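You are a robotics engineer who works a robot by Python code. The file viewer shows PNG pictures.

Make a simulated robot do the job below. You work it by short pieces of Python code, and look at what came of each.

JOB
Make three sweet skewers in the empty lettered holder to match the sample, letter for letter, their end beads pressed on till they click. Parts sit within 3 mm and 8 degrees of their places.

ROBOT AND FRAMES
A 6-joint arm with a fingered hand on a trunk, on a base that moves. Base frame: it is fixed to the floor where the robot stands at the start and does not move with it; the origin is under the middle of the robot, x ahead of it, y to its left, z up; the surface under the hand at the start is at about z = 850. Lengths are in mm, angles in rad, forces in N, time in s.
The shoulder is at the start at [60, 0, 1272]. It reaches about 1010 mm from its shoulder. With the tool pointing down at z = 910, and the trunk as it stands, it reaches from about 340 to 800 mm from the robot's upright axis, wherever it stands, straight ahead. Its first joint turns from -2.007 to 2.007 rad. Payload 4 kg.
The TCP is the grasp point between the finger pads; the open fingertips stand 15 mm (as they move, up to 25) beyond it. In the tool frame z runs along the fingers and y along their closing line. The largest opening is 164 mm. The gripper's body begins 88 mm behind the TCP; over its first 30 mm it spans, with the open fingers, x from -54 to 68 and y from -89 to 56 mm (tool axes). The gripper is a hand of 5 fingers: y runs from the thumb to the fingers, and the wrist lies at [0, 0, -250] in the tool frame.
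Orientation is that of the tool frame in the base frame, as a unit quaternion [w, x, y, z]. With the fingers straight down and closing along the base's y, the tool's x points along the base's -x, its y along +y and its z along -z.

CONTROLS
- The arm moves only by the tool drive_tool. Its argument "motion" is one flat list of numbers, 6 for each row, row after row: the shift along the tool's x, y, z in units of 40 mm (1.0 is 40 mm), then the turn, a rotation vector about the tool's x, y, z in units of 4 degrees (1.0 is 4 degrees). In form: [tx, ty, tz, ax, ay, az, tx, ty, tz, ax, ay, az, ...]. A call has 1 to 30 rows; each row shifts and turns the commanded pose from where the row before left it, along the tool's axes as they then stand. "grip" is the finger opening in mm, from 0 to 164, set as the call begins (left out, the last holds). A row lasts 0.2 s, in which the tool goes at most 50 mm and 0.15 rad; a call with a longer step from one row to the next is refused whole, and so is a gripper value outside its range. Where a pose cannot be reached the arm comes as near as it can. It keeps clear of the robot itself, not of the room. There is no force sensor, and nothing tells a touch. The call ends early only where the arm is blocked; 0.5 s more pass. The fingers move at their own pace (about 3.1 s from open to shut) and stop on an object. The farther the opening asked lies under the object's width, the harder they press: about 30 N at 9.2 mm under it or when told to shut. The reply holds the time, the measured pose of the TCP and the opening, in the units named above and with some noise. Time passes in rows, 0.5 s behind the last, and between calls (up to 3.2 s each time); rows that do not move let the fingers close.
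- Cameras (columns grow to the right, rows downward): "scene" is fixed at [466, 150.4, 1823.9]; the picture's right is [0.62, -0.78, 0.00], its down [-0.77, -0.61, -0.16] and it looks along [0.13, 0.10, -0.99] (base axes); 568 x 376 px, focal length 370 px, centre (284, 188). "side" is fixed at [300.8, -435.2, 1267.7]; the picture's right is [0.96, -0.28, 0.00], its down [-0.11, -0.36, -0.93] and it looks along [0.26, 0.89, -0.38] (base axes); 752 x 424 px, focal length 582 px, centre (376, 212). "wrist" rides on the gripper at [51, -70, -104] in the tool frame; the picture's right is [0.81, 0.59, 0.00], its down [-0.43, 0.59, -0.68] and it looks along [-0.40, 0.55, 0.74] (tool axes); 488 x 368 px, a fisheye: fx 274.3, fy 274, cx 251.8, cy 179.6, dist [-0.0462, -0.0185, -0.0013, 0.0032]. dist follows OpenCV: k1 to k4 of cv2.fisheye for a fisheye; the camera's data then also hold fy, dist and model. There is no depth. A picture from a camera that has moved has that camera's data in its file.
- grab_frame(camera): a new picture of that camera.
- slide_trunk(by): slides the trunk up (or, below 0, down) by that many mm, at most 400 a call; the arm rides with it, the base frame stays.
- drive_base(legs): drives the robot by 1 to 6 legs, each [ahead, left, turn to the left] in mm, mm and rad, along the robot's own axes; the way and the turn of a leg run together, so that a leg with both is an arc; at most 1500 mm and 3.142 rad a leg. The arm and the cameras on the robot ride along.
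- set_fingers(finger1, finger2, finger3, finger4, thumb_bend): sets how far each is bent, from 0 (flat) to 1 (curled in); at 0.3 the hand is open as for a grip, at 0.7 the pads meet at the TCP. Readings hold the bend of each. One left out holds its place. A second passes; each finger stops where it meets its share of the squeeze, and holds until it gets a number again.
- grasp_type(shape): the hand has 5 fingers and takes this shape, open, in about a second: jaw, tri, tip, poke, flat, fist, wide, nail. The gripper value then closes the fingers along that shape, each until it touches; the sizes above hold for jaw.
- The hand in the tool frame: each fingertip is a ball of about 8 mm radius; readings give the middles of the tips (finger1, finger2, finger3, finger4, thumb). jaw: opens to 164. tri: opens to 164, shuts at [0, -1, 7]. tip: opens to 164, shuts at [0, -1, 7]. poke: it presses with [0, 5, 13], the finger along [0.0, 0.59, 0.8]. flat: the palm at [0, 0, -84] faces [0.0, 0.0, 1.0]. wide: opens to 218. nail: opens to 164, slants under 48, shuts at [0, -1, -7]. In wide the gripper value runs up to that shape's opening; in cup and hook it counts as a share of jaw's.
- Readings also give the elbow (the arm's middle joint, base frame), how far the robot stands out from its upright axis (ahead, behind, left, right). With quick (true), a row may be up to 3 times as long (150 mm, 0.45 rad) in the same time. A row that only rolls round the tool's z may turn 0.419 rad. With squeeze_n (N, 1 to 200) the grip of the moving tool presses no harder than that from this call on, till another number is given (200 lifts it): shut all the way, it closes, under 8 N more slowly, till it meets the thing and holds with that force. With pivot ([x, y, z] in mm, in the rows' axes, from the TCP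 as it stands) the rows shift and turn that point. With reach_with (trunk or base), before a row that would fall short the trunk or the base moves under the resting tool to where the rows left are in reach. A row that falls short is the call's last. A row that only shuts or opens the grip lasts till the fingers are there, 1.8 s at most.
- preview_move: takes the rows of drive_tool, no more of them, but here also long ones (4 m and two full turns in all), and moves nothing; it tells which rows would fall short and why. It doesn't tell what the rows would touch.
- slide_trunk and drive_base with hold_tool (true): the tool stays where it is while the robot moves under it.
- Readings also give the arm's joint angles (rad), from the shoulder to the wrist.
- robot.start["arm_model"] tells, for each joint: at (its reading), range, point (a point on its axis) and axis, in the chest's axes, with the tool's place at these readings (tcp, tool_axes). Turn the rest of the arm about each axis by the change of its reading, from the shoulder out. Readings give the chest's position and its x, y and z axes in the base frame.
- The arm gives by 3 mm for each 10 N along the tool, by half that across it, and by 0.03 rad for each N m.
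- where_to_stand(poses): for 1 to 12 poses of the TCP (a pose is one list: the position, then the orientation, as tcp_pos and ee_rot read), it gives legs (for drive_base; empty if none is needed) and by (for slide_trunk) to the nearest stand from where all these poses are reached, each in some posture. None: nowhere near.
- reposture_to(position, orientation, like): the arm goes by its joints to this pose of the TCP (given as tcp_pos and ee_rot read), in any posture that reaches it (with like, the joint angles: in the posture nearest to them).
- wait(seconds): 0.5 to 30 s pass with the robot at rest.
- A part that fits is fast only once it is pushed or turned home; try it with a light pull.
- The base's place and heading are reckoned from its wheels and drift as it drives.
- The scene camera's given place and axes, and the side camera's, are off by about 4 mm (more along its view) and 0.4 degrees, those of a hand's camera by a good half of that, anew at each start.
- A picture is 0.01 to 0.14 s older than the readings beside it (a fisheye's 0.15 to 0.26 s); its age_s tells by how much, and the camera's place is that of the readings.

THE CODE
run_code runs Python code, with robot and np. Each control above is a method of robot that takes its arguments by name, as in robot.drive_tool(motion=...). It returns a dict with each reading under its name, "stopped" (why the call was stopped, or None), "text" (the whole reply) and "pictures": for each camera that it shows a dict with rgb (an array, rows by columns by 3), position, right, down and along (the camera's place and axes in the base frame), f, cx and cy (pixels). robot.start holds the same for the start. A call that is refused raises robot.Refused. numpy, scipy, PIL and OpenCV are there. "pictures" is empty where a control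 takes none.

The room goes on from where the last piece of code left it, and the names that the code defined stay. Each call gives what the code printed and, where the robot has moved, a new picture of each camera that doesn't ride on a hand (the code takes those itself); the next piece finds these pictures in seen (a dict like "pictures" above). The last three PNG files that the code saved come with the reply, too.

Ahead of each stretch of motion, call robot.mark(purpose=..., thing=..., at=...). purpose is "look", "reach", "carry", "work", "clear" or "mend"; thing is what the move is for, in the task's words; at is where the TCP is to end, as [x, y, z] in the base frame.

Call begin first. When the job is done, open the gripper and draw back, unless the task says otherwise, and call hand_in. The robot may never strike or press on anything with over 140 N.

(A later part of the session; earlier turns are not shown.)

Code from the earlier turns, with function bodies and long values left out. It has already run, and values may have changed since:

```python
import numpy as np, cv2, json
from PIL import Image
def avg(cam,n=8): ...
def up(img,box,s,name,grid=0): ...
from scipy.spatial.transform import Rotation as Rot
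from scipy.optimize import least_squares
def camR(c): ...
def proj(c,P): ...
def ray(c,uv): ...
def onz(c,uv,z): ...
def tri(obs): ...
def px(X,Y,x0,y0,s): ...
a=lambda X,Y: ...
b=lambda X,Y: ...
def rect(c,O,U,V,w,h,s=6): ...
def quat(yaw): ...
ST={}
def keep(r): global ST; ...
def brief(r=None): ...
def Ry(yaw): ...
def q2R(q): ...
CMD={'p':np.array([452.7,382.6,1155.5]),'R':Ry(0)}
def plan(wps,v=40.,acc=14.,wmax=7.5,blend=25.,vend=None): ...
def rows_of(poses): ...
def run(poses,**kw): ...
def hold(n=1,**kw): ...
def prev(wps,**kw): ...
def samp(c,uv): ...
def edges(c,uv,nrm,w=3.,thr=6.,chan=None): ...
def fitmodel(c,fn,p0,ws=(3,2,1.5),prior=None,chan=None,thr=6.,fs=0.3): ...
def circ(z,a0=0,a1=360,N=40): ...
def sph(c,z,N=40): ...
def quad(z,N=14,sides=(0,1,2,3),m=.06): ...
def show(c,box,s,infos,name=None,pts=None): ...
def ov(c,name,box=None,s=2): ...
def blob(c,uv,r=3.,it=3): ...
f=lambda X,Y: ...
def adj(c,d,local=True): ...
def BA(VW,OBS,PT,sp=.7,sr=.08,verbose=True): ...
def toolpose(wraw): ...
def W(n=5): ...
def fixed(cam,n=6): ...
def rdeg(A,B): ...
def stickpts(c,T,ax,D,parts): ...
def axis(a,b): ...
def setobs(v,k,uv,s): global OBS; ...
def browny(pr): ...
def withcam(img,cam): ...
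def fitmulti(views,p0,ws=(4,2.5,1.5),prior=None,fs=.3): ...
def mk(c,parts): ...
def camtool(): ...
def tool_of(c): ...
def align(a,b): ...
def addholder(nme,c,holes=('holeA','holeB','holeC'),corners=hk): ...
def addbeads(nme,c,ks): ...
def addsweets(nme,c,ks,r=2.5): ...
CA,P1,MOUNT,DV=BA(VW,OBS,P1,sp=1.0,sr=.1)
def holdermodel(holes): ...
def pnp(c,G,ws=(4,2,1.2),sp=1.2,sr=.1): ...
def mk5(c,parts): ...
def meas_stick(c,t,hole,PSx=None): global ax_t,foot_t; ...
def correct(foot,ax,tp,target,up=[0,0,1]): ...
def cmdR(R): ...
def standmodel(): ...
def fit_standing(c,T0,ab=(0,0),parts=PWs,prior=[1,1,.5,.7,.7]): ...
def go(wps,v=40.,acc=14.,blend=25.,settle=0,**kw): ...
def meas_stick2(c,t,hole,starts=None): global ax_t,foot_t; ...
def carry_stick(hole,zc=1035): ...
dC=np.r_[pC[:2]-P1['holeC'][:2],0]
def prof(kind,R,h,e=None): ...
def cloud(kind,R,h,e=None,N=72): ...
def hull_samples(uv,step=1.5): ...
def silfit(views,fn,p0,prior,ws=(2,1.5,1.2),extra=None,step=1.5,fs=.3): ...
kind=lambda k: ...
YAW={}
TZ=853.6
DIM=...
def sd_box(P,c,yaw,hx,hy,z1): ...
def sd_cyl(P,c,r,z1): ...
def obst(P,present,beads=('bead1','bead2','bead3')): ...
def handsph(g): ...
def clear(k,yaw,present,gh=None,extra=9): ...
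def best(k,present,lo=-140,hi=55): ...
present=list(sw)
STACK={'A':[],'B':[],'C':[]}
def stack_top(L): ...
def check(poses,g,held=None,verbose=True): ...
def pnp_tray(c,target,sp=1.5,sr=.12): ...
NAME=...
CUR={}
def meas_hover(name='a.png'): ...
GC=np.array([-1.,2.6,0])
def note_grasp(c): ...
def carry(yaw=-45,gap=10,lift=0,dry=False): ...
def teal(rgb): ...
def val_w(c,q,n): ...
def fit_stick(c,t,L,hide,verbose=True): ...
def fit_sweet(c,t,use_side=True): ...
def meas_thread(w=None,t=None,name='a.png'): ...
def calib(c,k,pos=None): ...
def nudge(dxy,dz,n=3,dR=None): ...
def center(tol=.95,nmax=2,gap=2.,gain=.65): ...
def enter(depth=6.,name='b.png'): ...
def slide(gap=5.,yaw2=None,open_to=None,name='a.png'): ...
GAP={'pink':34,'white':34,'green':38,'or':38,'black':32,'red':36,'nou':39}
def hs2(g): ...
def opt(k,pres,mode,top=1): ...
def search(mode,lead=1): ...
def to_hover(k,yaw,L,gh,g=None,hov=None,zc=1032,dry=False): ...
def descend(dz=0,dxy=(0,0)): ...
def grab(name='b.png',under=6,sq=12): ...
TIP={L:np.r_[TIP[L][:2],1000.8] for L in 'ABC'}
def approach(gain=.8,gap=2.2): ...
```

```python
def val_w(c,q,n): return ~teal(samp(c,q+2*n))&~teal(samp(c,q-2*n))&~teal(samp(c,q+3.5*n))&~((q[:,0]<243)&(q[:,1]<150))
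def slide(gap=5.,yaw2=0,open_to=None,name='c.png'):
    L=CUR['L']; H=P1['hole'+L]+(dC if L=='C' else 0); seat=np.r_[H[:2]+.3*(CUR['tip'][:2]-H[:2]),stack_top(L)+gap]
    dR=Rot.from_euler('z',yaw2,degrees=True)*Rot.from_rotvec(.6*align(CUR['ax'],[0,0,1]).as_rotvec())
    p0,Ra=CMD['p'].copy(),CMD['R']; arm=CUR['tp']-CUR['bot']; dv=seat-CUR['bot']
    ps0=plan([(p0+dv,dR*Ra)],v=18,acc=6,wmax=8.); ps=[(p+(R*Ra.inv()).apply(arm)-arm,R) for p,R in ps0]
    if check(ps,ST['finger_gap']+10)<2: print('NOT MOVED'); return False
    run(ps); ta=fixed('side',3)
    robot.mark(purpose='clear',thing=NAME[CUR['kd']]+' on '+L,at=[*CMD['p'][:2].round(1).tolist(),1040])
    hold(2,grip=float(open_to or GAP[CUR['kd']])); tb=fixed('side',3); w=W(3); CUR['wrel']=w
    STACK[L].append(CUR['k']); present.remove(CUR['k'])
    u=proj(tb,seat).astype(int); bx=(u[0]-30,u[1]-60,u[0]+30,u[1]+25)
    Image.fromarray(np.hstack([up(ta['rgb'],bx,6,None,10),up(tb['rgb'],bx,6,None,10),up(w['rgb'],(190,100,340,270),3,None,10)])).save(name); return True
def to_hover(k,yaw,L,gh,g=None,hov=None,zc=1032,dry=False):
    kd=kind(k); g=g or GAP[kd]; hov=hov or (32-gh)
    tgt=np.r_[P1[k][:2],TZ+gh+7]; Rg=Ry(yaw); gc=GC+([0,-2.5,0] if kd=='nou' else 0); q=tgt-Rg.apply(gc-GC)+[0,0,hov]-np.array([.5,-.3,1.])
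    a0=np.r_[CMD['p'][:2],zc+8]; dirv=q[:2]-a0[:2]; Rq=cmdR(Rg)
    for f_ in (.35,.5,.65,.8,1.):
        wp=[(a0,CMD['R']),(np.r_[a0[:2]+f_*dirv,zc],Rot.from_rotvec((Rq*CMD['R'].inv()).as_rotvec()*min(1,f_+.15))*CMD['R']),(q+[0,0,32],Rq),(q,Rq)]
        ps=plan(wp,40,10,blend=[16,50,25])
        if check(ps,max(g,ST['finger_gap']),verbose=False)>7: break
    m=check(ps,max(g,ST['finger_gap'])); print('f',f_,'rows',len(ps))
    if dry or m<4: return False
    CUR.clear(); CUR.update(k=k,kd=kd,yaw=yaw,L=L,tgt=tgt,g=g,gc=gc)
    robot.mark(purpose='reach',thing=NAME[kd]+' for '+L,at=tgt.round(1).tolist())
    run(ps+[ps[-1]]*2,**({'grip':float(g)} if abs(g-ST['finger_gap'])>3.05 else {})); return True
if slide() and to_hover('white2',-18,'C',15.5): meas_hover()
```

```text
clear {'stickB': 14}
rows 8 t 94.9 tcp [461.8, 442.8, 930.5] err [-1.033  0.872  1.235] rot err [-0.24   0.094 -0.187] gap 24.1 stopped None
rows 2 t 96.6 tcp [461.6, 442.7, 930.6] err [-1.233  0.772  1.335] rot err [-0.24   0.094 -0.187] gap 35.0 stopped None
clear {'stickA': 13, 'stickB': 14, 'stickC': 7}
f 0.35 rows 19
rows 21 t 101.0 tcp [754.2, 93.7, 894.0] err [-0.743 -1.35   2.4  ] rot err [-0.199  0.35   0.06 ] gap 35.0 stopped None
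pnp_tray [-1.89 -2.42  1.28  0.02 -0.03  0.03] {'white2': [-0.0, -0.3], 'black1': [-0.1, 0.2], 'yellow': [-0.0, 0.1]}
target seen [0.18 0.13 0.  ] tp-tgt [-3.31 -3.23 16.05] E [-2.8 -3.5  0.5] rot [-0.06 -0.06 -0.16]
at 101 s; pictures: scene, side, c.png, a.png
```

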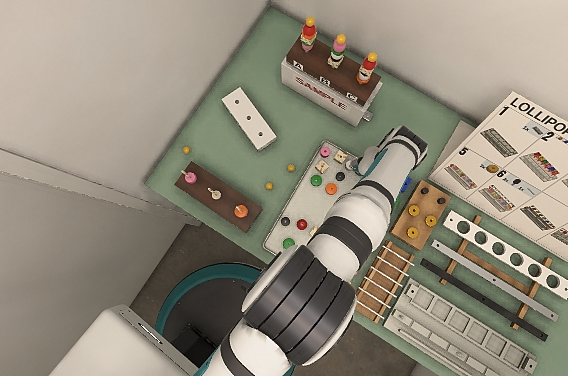

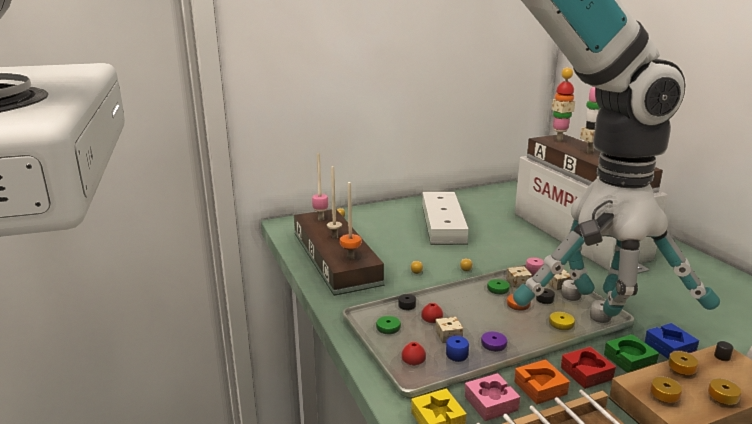

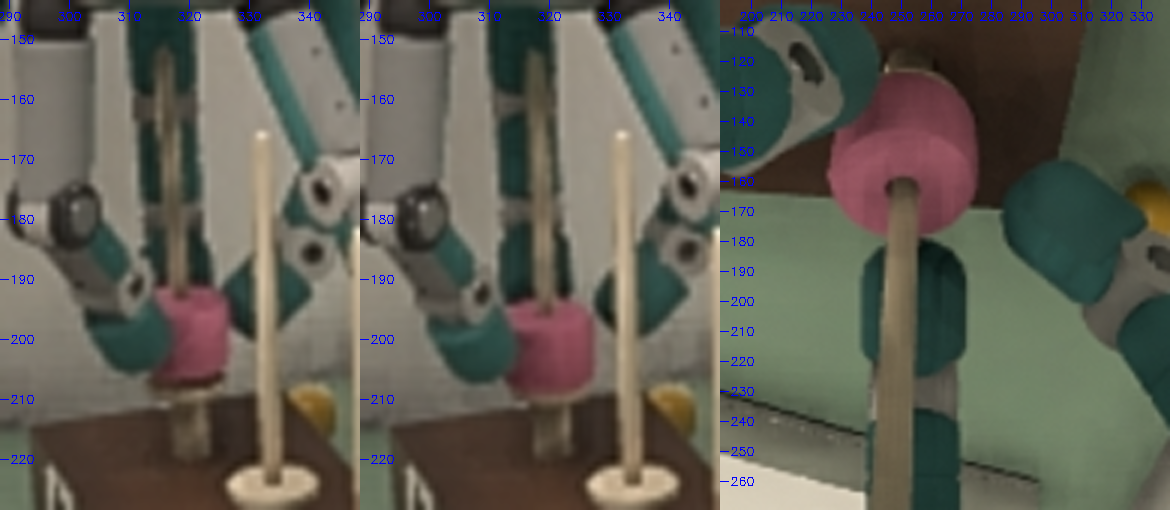

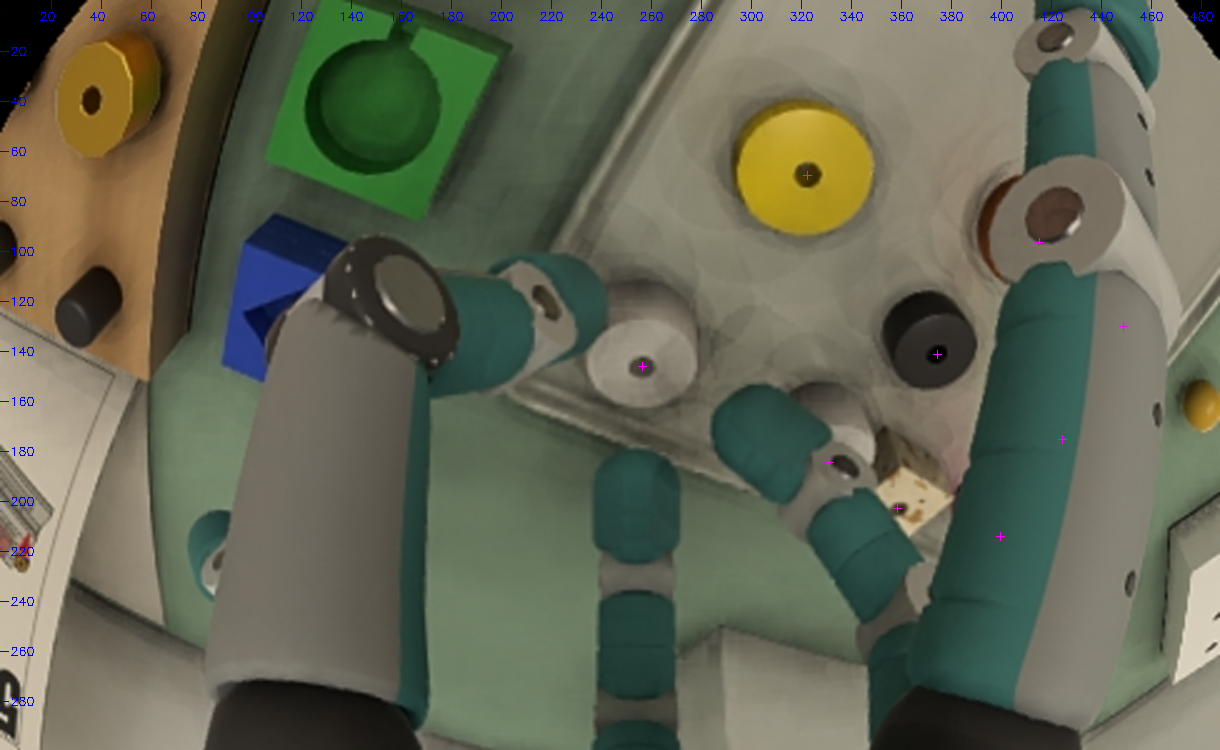

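```python
descend(dz=.7); grab()
if ST['finger_gap']>20 and carry(gap=8,lift=34):
    meas_thread(name='c.png')
```

```text
rows 4 t 102.3 tcp [755.9, 95.8, 878.6] err [-0.775 -0.449  2.347] rot err [-0.277  0.175 -0.101] gap 35.0 stopped None
rows 3 t 104.0 tcp [756.2, 95.9, 878.3] err [-0.475 -0.349  2.047] rot err [-0.277  0.175 -0.101] gap 25.2 stopped None
[[97.5, -31.8, 2.2], [12.3, 15.7, 6.0], [-9.8, 14.9, 4.3], [-98.6, -31.8, 0.1], [0.4, -17.7, 6.0]]
pnp_tray [-2.81 -4.61 -0.07  0.02 -0.02 -0.  ] {'white2': [-0.0, -0.1]}
in hand [0.22 2.46 2.49]
ball centre over tray 15.1 moved [0. 0. 0.]
clear {'stickC': 8}
f 0.65 rows 17
rows 19 t 107.9 tcp [478.3, 289.4, 1031.8] err [ 0.125 -0.652  2.205] rot err [-0.067  0.44   0.222] gap 24.6 stopped None
pnp [-1.1  -0.34 -0.36  0.01 -0.01 -0.05] inl 70 / 71 med 0.09
sweet d [ 0.61 -0.44 -1.12] drot [-0.2 -0.3 -0. ] tilt [-0.3  0. ] hole r 2.86 [(34, 55), (30, 33)]
stick [-0.1   0.08  0.02 -0.29  0.  ] [(23, 36), (35, 36)] tip [ 477.59  291.73 1000.6 ]
bottom-tip [0.92 0.63 7.05] E [-2.   0.9  1.8]
at 108 s; pictures: scene, side, b.png, c.png
```

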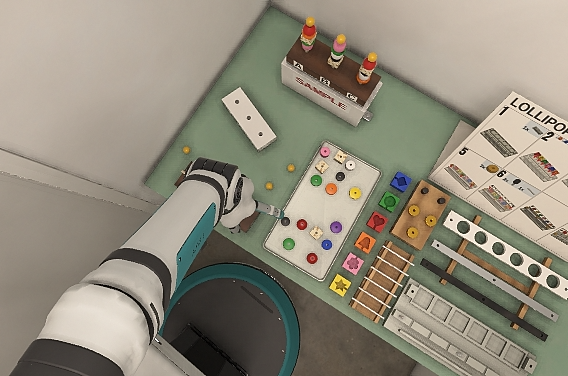

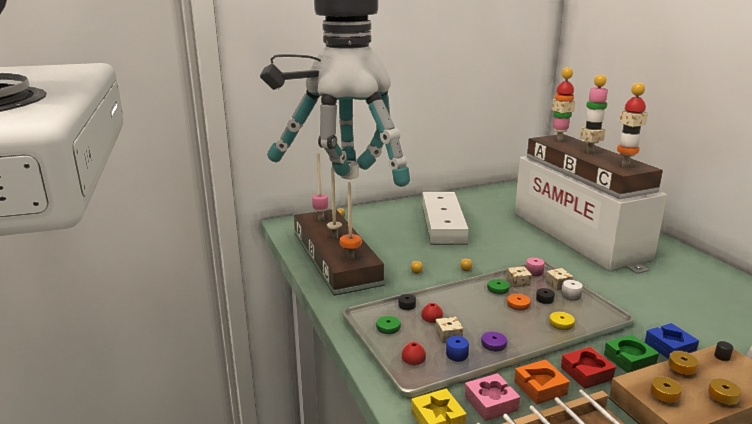

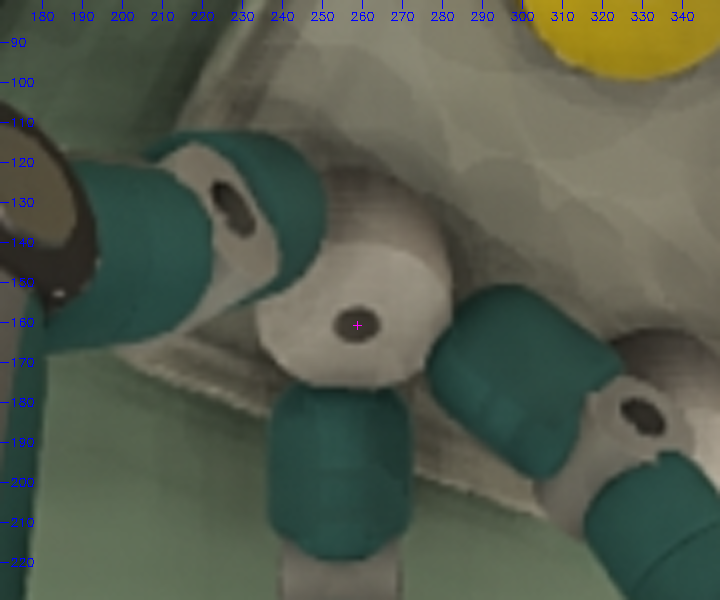

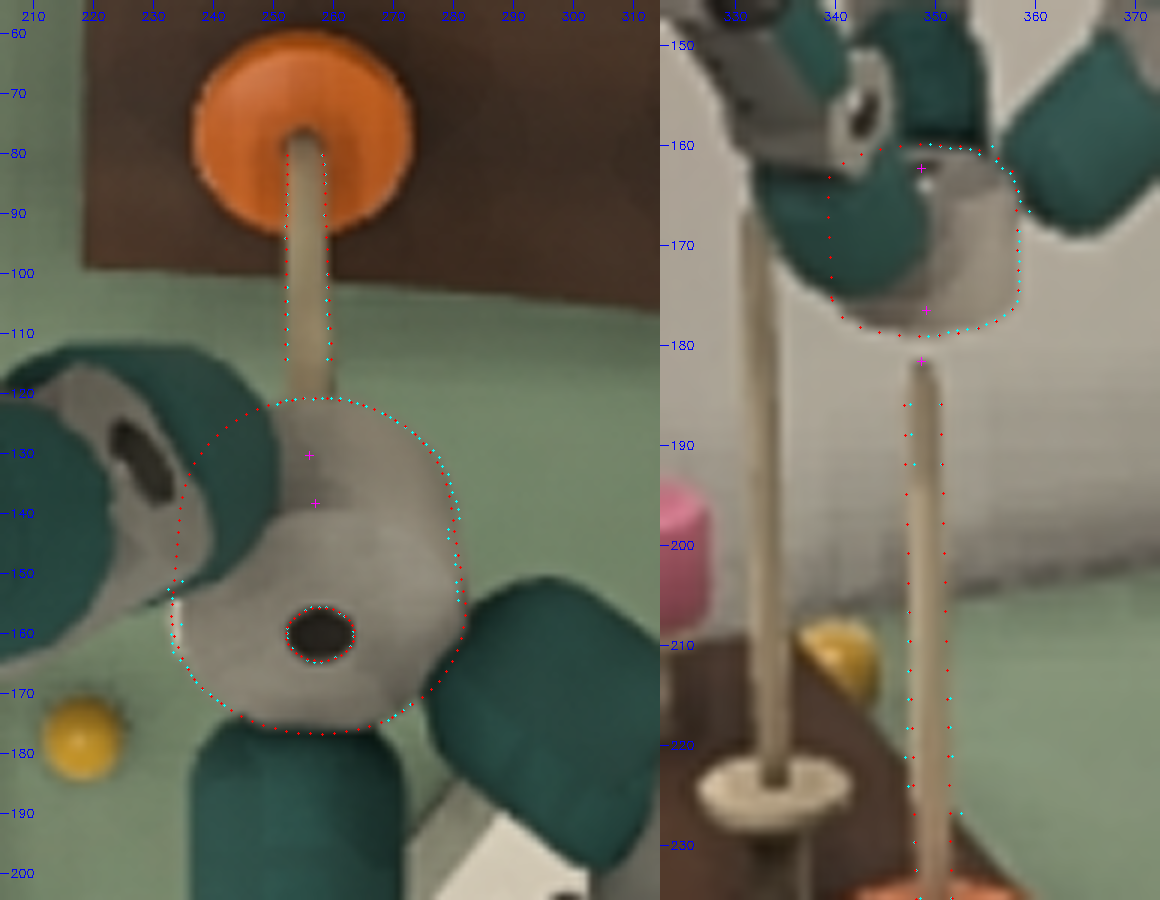

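```python
def thread(yaw2=0,gap=5.,open_to=None):
    approach()
    if not center(tol=1.0): print('NOT CENTRED'); return False
    z0=CUR['top_t'][2]; b0=CUR['bot'][2]; c0=CMD['p'][2]; enter()
    lost=(CUR['bot'][2]-b0)-(CMD['p'][2]-c0); print('lost',round(lost,2),'slip',round(CUR['top_t'][2]-z0,2))
    if CUR['off'][2]>-3.8 or np.hypot(*CUR['off'][:2])>1.3 or lost>2.2: print('DOUBT'); return False
    return slide(gap=gap,yaw2=yaw2,open_to=open_to)
if thread():
    print([opt('nou2',present,1,3)],[opt('nou3',present,1,3)],[opt('nou1',present,1,3)])
```

```text
rows 4 t 109.0 tcp [476.1, 290.0, 1026.8] err [-1.336  0.455  2.054] rot err [-0.067  0.44   0.222] gap 24.6 stopped None
pnp [-0.82 -0.04 -0.33  0.   -0.   -0.02] inl 72 / 74 med 0.08
sweet d [-0.03  0.07 -0.01] drot [-0.   0.1 -0. ] tilt [-0.3  0.1] hole r 2.89 [(36, 54), (28, 32)]
stick [-0.06  0.03 -0.02 -0.15  0.  ] [(24, 36), (36, 36)] tip [ 477.55  291.97 1000.6 ]
bottom-tip [0.12 0.39 2.73] E [-2.   1.3  2.3]
rows 5 t 110.3 tcp [476.3, 289.8, 1016.5] err [-1.101  0.373  0.483] rot err [-0.067  0.44   0.222] gap 24.6 stopped None
pnp [-0.39 -0.05 -0.36  0.   -0.   -0.02] inl 69 / 70 med 0.08
sweet d [ 0.11  0.02 -0.12] drot [-0.1  0.2 -0. ] tilt [0.  0.2] hole r 2.88 [(31, 56), (26, 31)]
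stick [-0.25  0.22 -0.14 -0.57 -0.  ] [(27, 36), (35, 36)] tip [ 477.12  291.32 1000.59]
bottom-tip [-0.02  0.01 -7.31] E [-2.6  0.4  1.1]
lost -1.31 slip 0.12
clear {'stickB': 21}
rows 7 t 112.0 tcp [477.3, 288.8, 945.6] err [-0.484 -1.216  1.674] rot err [-0.074  0.142 -0.183] gap 24.6 stopped None
rows 2 t 113.7 tcp [477.1, 288.6, 945.8] err [-0.684 -1.416  1.874] rot err [-0.074  0.142 -0.183] gap 33.5 stopped None
[[(np.float64(-0.18906628658196287), np.float64(-79.5018198760668), 14.5, array([-0.2, 12. , 10.4])), (np.float64(-3.375485786088238), np.float64(-79.5018198760668), 11, array([-3.7, 12. ,  7.7])), (np.float64(-10.110697359928501), np.float64(10.498180123933192), 14.5, array([-10. ,  12. ,   0.5]))]] [[(np.float64(1.4447496378438067), np.float64(-97.99071833847051), 14.5, array([2.6, 6.6, 2.1])), (np.float64(-0.4630707718363319), np.float64(-97.99071833847051), 11, array([ 0.1,  3.1, -0.1])), (np.float64(-3.5962931974289596), np.float64(-187.99071833847051), 14.5, array([-2.9, 12. ,  4.7]))]] [[(np.float64(-1.833389374051282), np.float64(-190.36831956565356), 14.5, array([-1.2, 12. , 12. ])), (np.float64(-3.381125785944084), np.float64(-190.36831956565356), 11, array([-3., 12., 12.])), (np.float64(-3.816763302038848), np.float64(79.63168043434644), 14.5, array([-3.3, 12. ,  0.3]))]]
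at 114 s; pictures: scene, side, a.png, b.png, c.png
```

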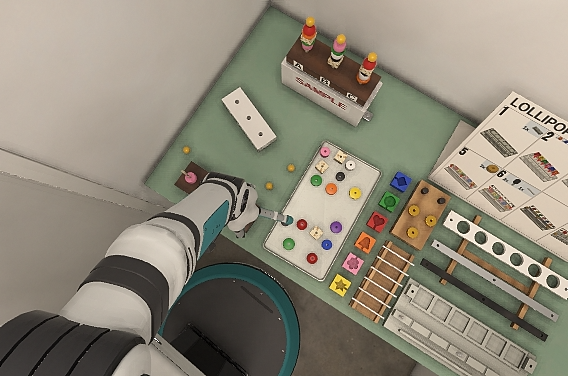

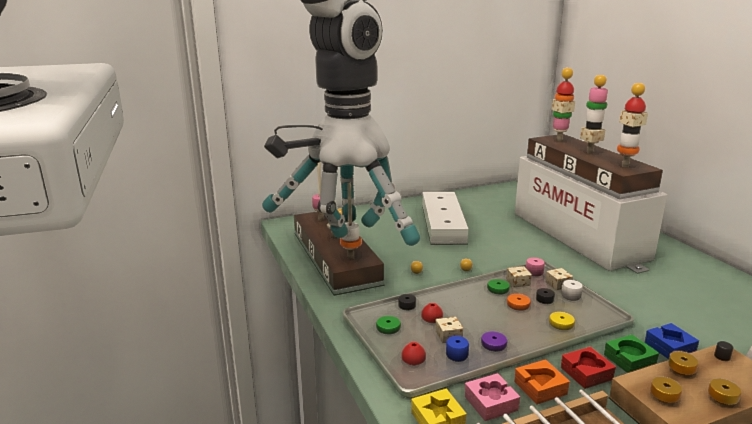

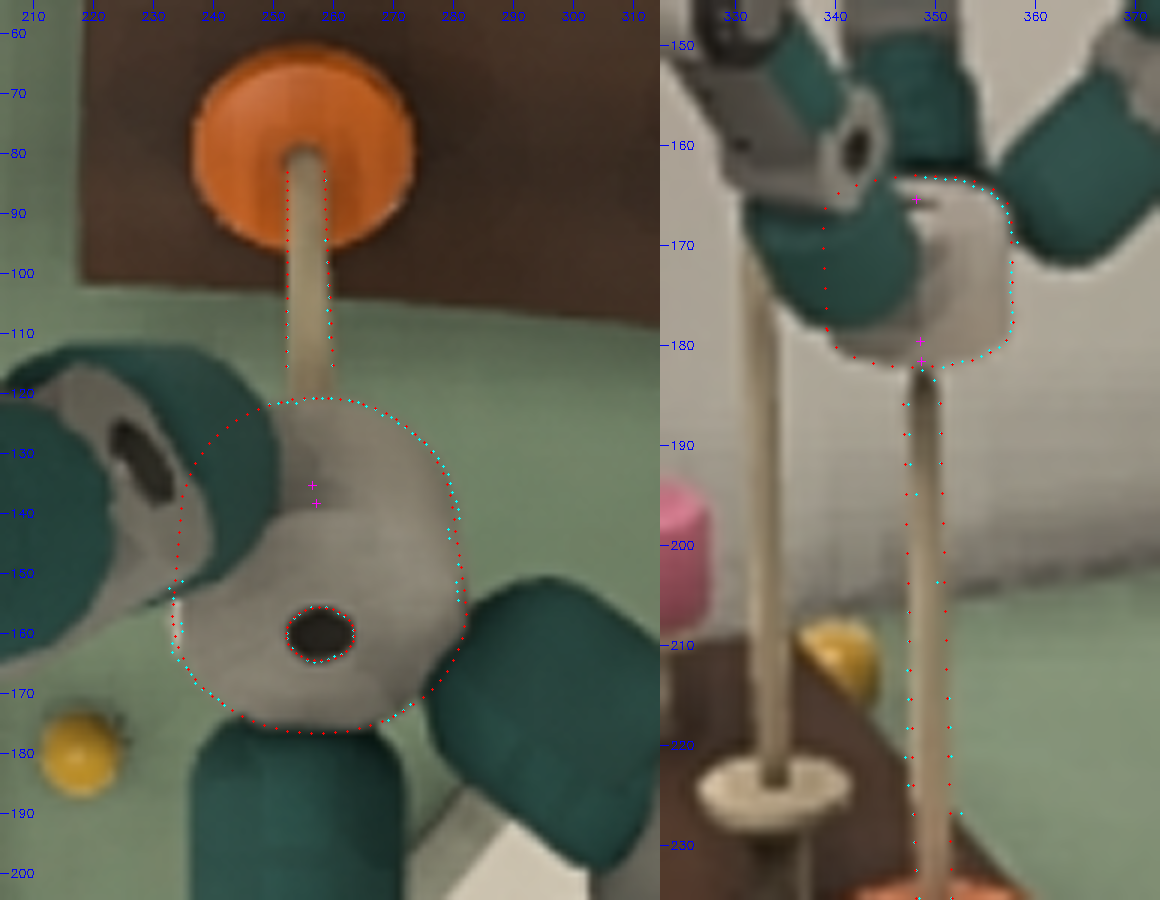

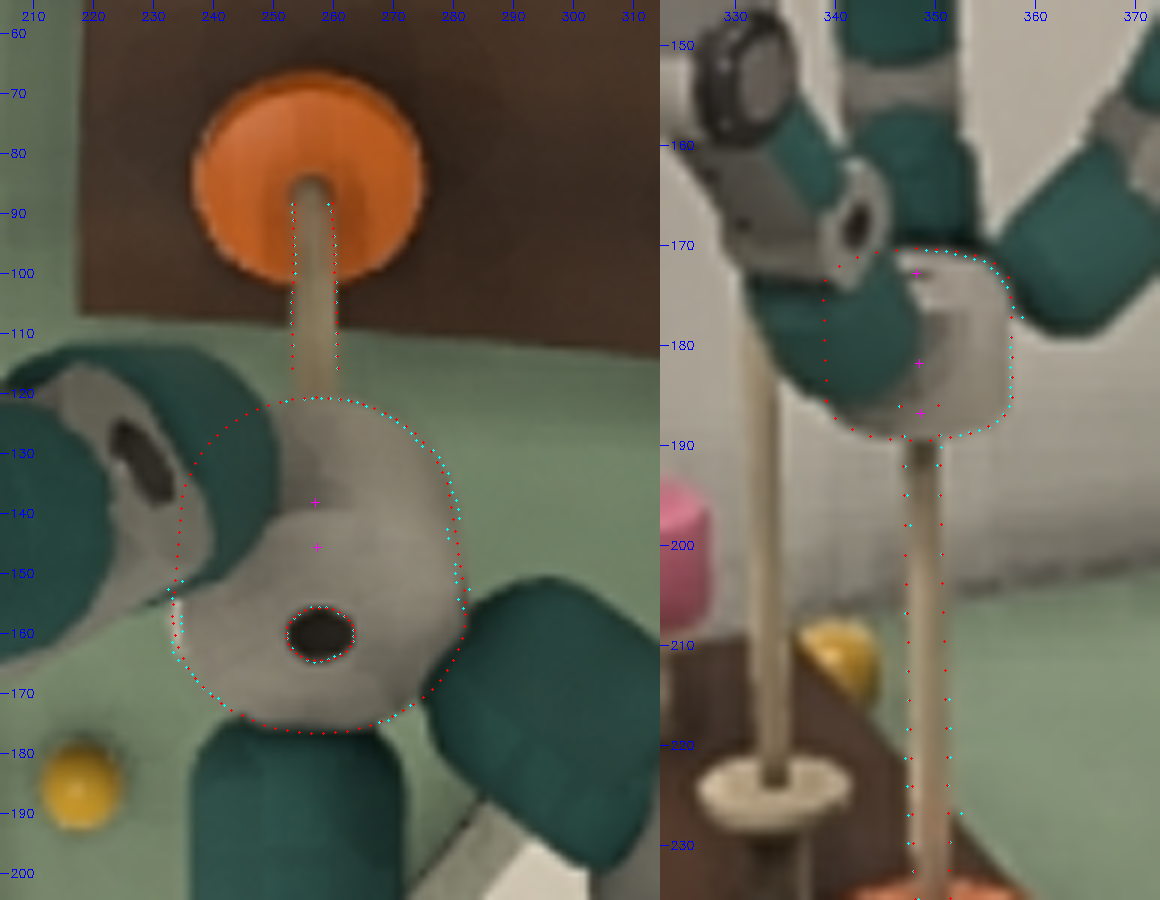

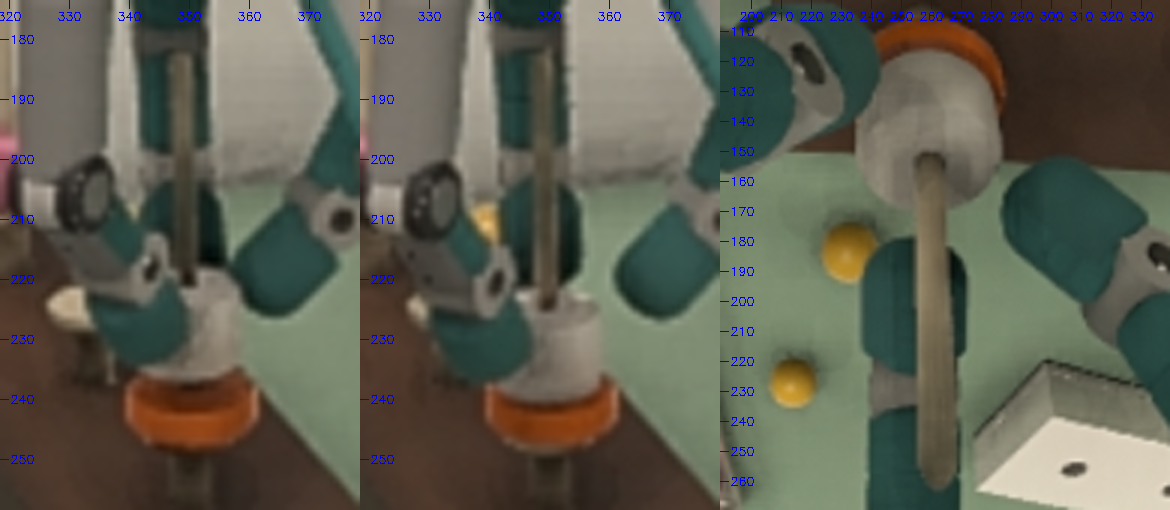

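```python
if to_hover('nou2',-79.5,'B',15):
    meas_hover(); p,I=calib(CUR['c'],'nou2'); _=show(CUR['c'],(190,90,330,210),5,[I],'b.png')
```

```text
clear {'stickB': 21, 'stickC': 21}
f 0.35 rows 15
rows 17 t 117.5 tcp [755.1, 185.0, 892.2] err [ 0.585 -0.95   0.6  ] rot err [-0.245 -0.061  0.299] gap 38.8 stopped None
pnp_tray [-0.58 -0.77  1.3   0.   -0.01  0.06] {'pink1': [-0.0, 0.0], 'nou1': [-0.0, -0.0], 'nou2': [-0.1, 0.1], 'black1': [-0.0, 0.0], 'or1': [0.1, -0.1], 'yellow': [0.1, -0.1]}
target seen [-0.06  0.04  0.  ] tp-tgt [ 1.15  0.23 16.02] E [-0.8 -0.5  0. ] rot [ 0.04 -0.24  0.  ]
calib nou2 [13.09 13.45  4.56 41.41] 15 31
at 117 s; pictures: scene, side, a.png, b.png
```

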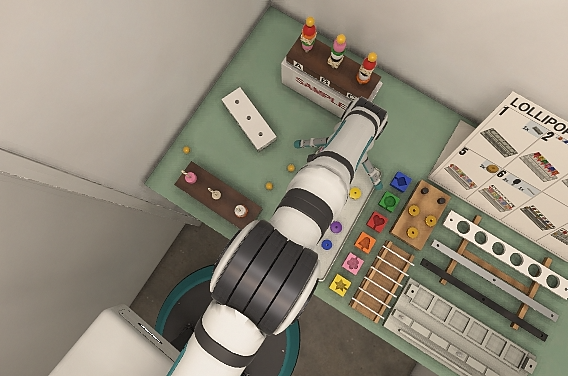

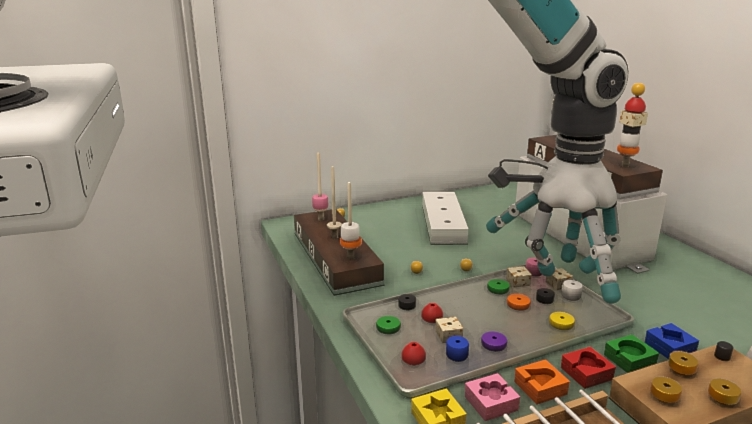

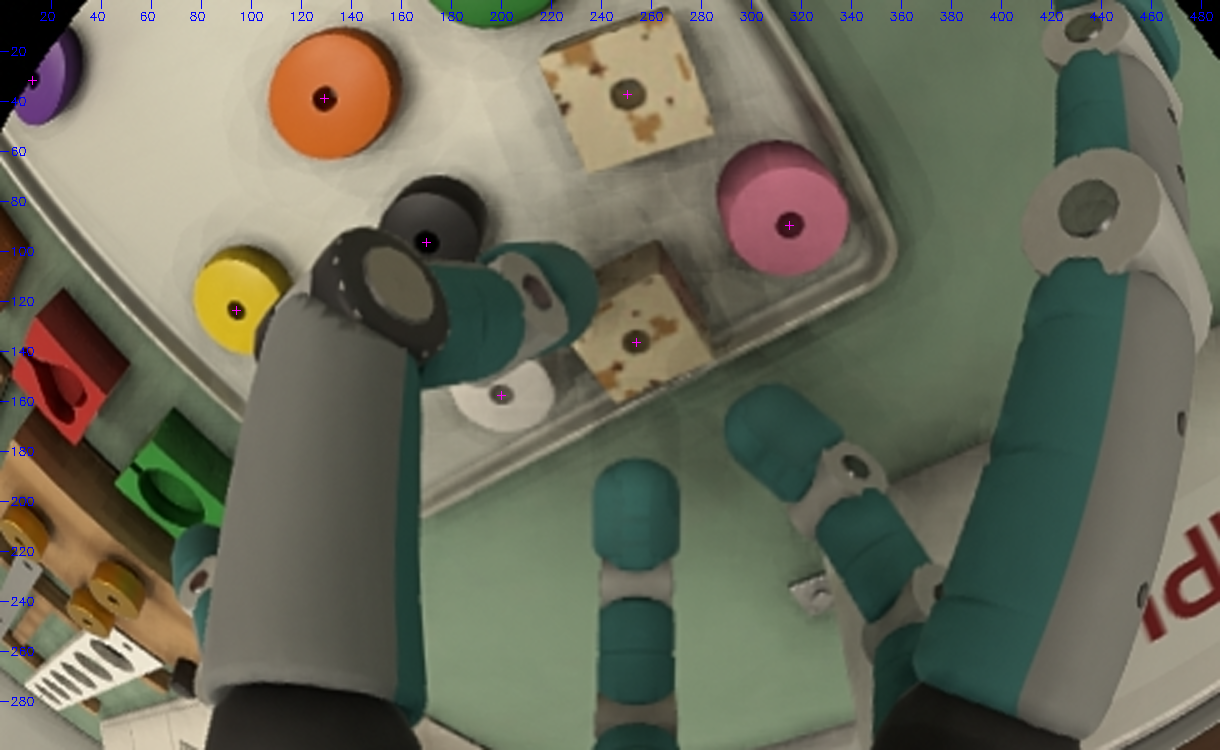

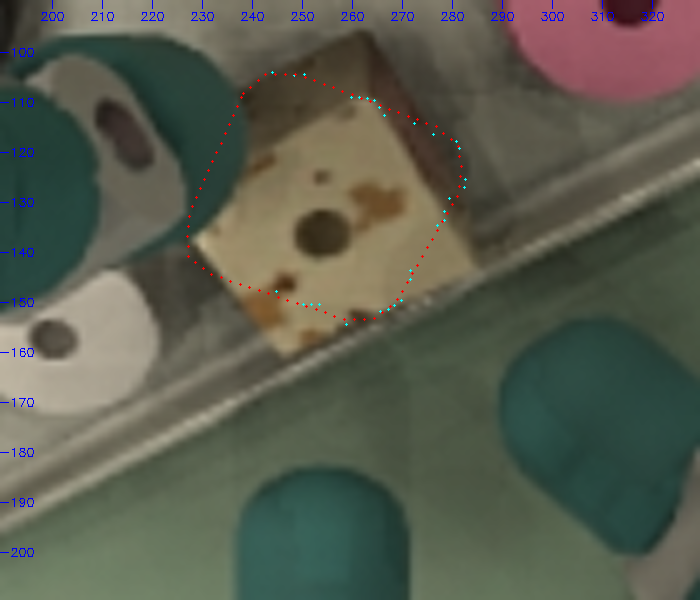

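```python
def boxpts(c,top,R,a=13.,h=18.,N=9):
    """visible edges of a cube: all edges of faces that look at the camera"""
    V=np.array([[sx*a,sy*a,z] for z in(0,-h) for sx,sy in((1,1),(-1,1),(-1,-1),(1,-1))]); Vw=R.apply(V)+top; Cn=top+R.apply([0,0,-h/2])
    F=[(0,1,2,3),(4,5,6,7),(0,1,5,4),(1,2,6,5),(2,3,7,6),(3,0,4,7)]
    if 'vis' not in boxpts.cache.get(id(c),{}):
        cnt={}
        for f_ in F:
            m=Vw[list(f_)].mean(0); n=(m-Cn)/np.linalg.norm(m-Cn); v=c['position']-m
            if n@v/np.linalg.norm(v)>.02:
                for i in range(4): e_=tuple(sorted((f_[i],f_[(i+1)%4]))); cnt[e_]=cnt.get(e_,0)+1
        boxpts.cache[id(c)]={'vis':[e_ for e_,n_ in cnt.items() if n_==1 or(c.get('model') and e_[1]<4)]}
    o=[[],[],[]]; t=np.linspace(.12,.88,N)[:,None]
    for i,j in boxpts.cache[id(c)]['vis']:
        P=Vw[i]+t*(Vw[j]-Vw[i]); o[0].append(P); o[1].append(P+.01*(P-Cn)); o[2].append(P+.01*(Vw[j]-Vw[i]))
    return [np.vstack(x) for x in o]
def fitbox(views,top0,R0_,prior,extra=None,ws=(2.5,2,1.5),a=13.,h=18.):
    boxpts.cache={}; p=np.zeros(6); pose=lambda x:(top0+x[:3],Rot.from_rotvec(np.radians(x[3:6]))*R0_)
    for w in ws:
        M=[]
        for c,val in views:
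            P,Po,Pt=boxpts(c,*pose(p),a,h); uv=proj(c,P); tg=proj(c,Pt)-uv; n=np.stack([tg[:,1],-tg[:,0]],1); n/=np.linalg.norm(n,axis=1)[:,None]+1e-12
            n*=np.where(((proj(c,Po)-uv)*n).sum(1)<0,-1,1)[:,None]
            q,ok=edges(c,uv,n,w if c.get('model') else min(w,1.5),3.); ok&=val(c,q,n); M.append((q,ok,n))
        def rs(x): return [((proj(c,boxpts(c,*pose(x),a,h)[0])-q)*n).sum(1)[ok] for (c,_),(q,ok,n) in zip(views,M)]
        rob=lambda r:np.sign(r)*.3*np.sqrt(np.log1p((r/.3)**2))
        res=lambda x:np.r_[rob(np.concatenate(rs(x))),extra(pose(x)[0]) if extra else [],.3*x/np.array(prior)]
        p=least_squares(res,p).x
    return p,pose(p),[dict(q=q[ok],uv=proj(c,boxpts(c,*pose(p),a,h)[0]),n=int((abs(r)<.5).sum()),N=len(r),med=0) for (c,_),(q,ok,n),r in zip(views,M,rs(p))]
c=CUR['c']; cs=np.array([onz(c,uv,871.6) for uv in [(228,137.5),(261.5,109.5),(286,144),(247,161.5)]]); dd=np.diff(np.vstack([cs,cs[:1]]),axis=0)
print(np.linalg.norm(dd,axis=1),np.degrees(np.arctan2(dd[:,1],dd[:,0]))%90)
anyv=lambda c,q,n:~teal(samp(c,q+2*n))&~teal(samp(c,q-2*n))
II=[]
for k in ('nou2','nou1'):
    p,(tp_,R_),I=fitbox([(c,anyv)],P1[k],Rot.from_euler('z',YAW[k],degrees=True),[1,1,.1,.01,.01,5]); print(k,p.round(2),I[0]['n'],I[0]['N']); YAW[k]+=p[5]; II+=I
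_=show(c,(190,0,330,180),5,II,'b.png')
```

```text
[25.205 26.138 25.499 20.015] [18.485  7.429  4.502  5.343]
nou2 [ 0.34  0.09 -0.05  0.   -0.   -5.7 ] 32 46
nou1 [ 0.25  0.04 -0.09  0.    0.    5.33] 39 57
at 117 s; pictures: b.png
```

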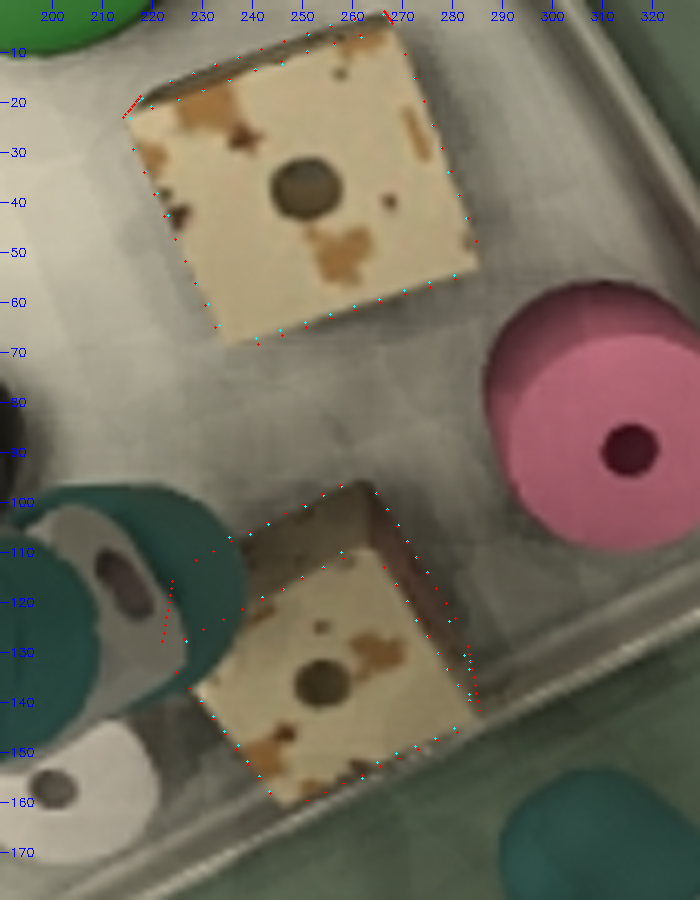

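```python
DIM['nou']=(12.8,18,.6)
CUR['yaw']=YAW['nou2']-90
descend(dz=.5); grab()
c=CUR['cg']; tp,tR=tool_of(c)
p,(top,R_),I=fitbox([(c,val_w)],c['tgt'],Rot.from_euler('z',YAW['nou2'],degrees=True),[.7,.7,.5,2,2,5],a=12.8); print(p.round(2),I[0]['n'],I[0]['N'])
_=show(c,(190,90,330,210),5,I,'a.png')
```

```text
rows 4 t 118.5 tcp [753.7, 187.2, 879.0] err [0.578 0.453 2.92 ] rot err [-0.299 -0.045  0.237] gap 38.8 stopped None
rows 3 t 120.2 tcp [753.6, 187.1, 879.0] err [0.478 0.353 2.92 ] rot err [-0.299 -0.045  0.237] gap 28.3 stopped None
[[95.6, -31.3, 2.0], [11.0, 17.4, 6.1], [-9.8, 15.1, 5.0], [-95.6, -31.1, 1.9], [-0.5, -19.0, 5.8]]
pnp_tray [ 1.23 -2.1  -0.09  0.01  0.03 -0.05] {'nou2': [0.3, -2.1], 'white1': [-1.0, 0.3], 'yellow': [0.2, 0.2]}
in hand [-6.38  1.71  6.37]
ball centre over tray 16.8 moved [ 1.1 -0.9  0. ]
[ 0.28  0.72  0.91 -2.6   0.16 -2.1 ] 22 34
at 120 s; pictures: scene, side, b.png, a.png
```

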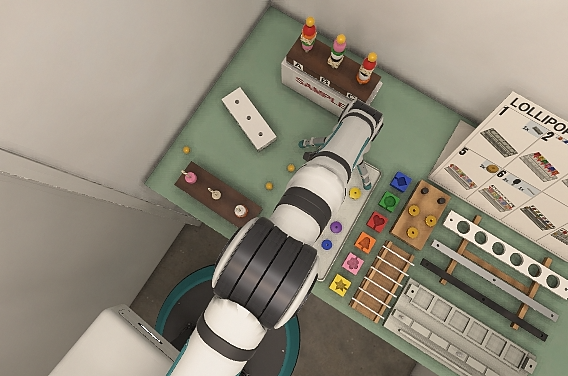

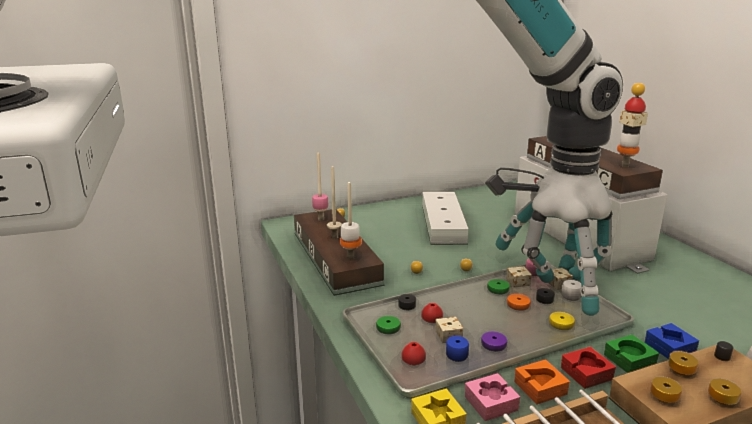

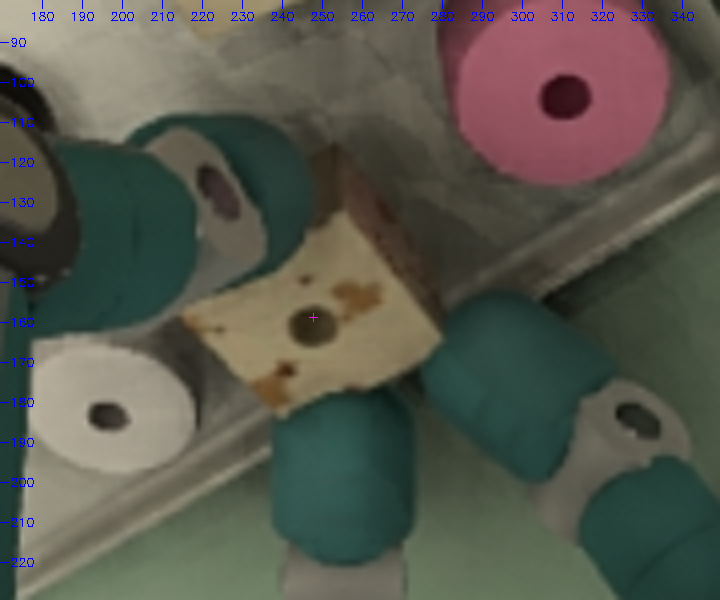

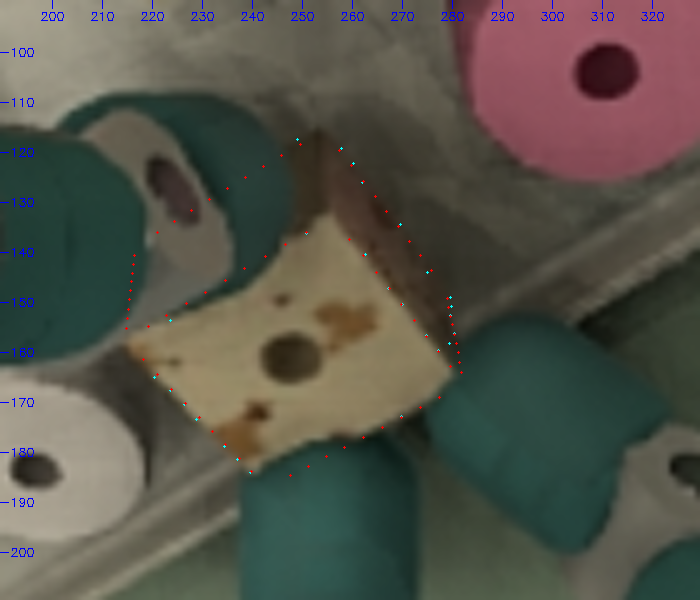

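```python
CUR['top_t']=tR.inv().apply(top-tp); CUR['R_t']=tR.inv()*R_
robot.mark(purpose='carry',thing='nougat cube for B',at=[471,368,933])
r=go([(CMD['p']+[0,0,30],CMD['R'])],v=12,acc=5,settle=1); print(r['fingertips'])
w=W(); t=fixed('side'); tp,tR=tool_of(w)
p,(top,R_),I=fitbox([(w,val_w)],tp+tR.apply(CUR['top_t']),tR*CUR['R_t'],[.7,.7,.5,2,2,5],a=12.8); print(p.round(2),I[0]['n'],I[0]['N'],np.degrees(R_.apply([0,0,1])[:2]))
_=show(w,(190,90,330,210),5,I,'a.png'); _=show(t,(510,215,620,300),9,[],'b.png')
```

```text
rows 6 t 121.7 tcp [752.9, 186.0, 907.6] err [-0.222 -0.747  1.52 ] rot err [-0.299 -0.045  0.237] gap 28.3 stopped None
[[90.0, -29.3, 5.2], [12.1, 15.9, 5.7], [-9.8, 15.1, 5.0], [-88.8, -28.7, 5.7], [-0.5, -19.0, 5.8]]
[-0.75  0.24  0.72  0.57  1.41  0.96] 29 38 [1.621 2.036]
at 122 s; pictures: scene, side, a.png, b.png
```

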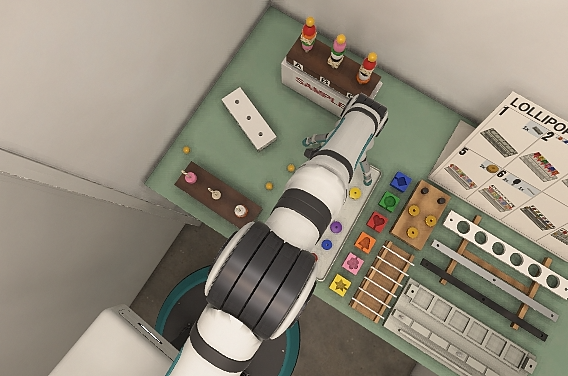

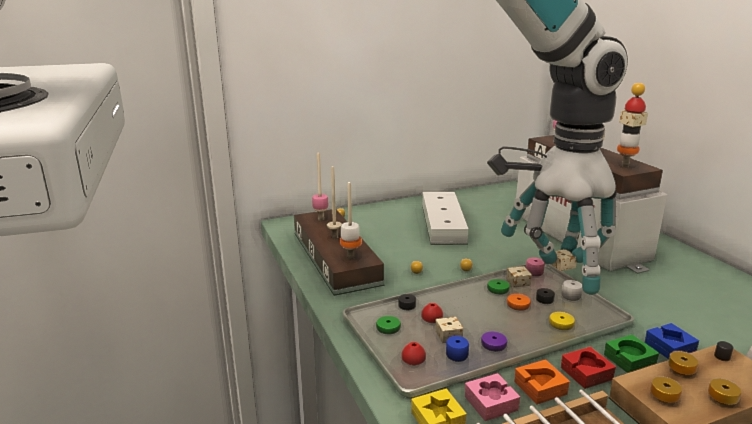

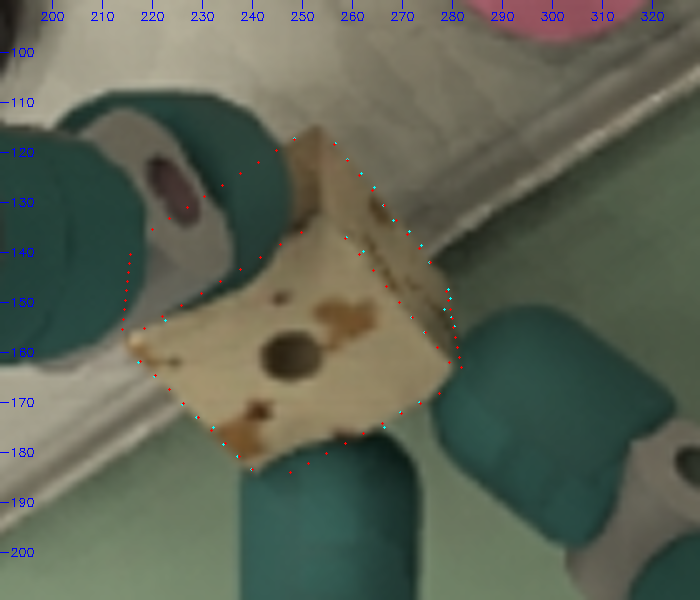

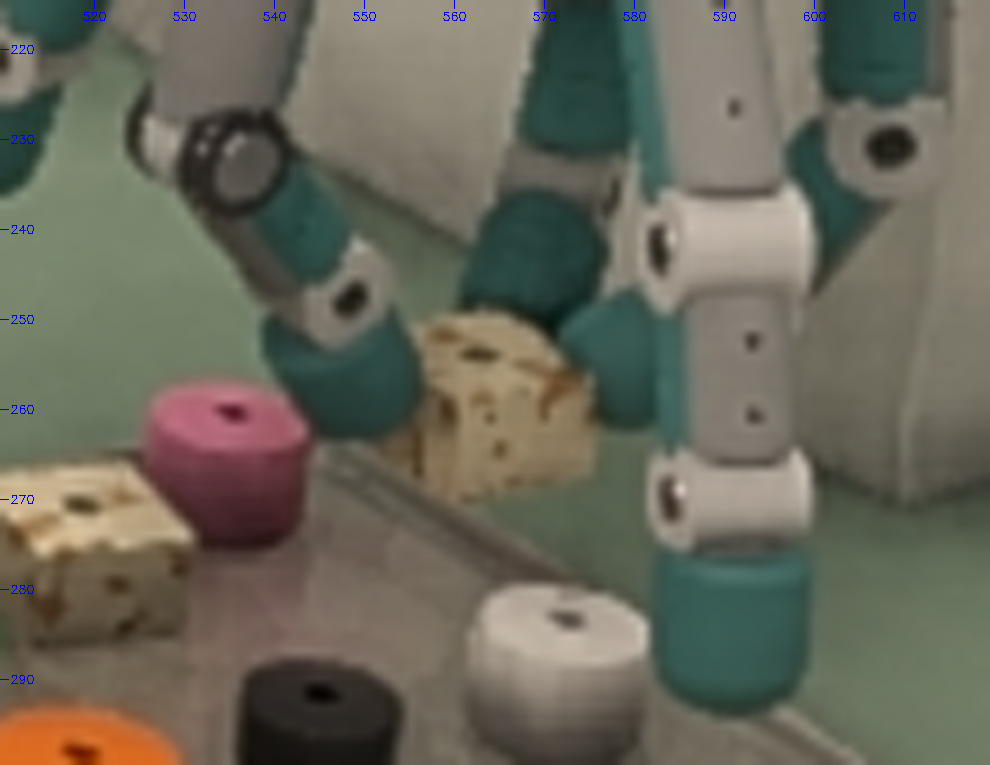

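```python
CUR['top_t']=tR.inv().apply(top-tp); CUR['R_t']=tR.inv()*R_; print(CUR['top_t'])
fit_round=fit_sweet
def fit_sweet(c,t):
    if CUR['kd']!='nou': return fit_round(c,t)
    tp,tR=tool_of(c); top0=tp+tR.apply(CUR['top_t']); Rs=tR*CUR['R_t']
    u0=proj(c,top0); ub=blob(c,blob(c,u0,9,2),8.)
    top1=onz(c,ub,top0[2]); ph,Ih=fitmodel(c,circ(top0[2],N=30),[*top1[:2],2.9],ws=(2,1.5),chan=lambda pr:pr.max(-1),thr=2,prior=[1,1,.15]); uh=proj(c,np.r_[ph[:2],top0[2]])
    uc=proj(t,top1)[0]; val_s=lambda cc,q,n:(q[:,0]>uc-3)&~teal(samp(cc,q-1.5*n))
    p,(top,Rn),I=fitbox([(c,val_w),(t,val_s)],top1,Rs,[1,1,.6,1.5,1.5,3],extra=lambda x:3*(proj(c,x)-uh),a=12.8)
    ax=Rn.apply([0,0,1]); CUR['top_t']=tR.inv().apply(top-tp); CUR['R_t']=tR.inv()*Rn; e=Rn.apply([1,0,0]); CUR['nyaw']=np.degrees(np.arctan2(e[1],e[0]))
    print('nougat d',(top-top0).round(2),'drot',p[3:].round(1),'tilt',np.degrees(ax[:2]).round(1),'yaw',round(CUR['nyaw'],1),[(i['n'],i['N']) for i in I])
    return top,top-18*ax,ax,[Ih]+I
if carry(gap=9): meas_thread(name='c.png')
```

```text
[-5.386  1.325  4.738]
clear {'stickB': 11}
f 0.65 rows 16
rows 18 t 125.6 tcp [466.1, 370.4, 1032.6] err [-2.228 -0.466  1.742] rot err [-0.286  0.24   0.325] gap 27.7 stopped None
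pnp [ 0.65  0.21 -1.02  0.01  0.03 -0.01] inl 99 / 99 med 0.07
nougat d [-1.03 -0.67  0.46] drot [1.9 0.  0.4] tilt [-0.1 -2. ] yaw 44.3 [(26, 33), (20, 29)]
stick [ 0.4   0.2  -0.29 -0.59  0.41] [(22, 36), (46, 56)] tip [ 470.89  367.03 1001.  ]
bottom-tip [-3.07  1.94  9.5 ] E [-4.3  0.8  2. ]
at 126 s; pictures: scene, side, c.png
```

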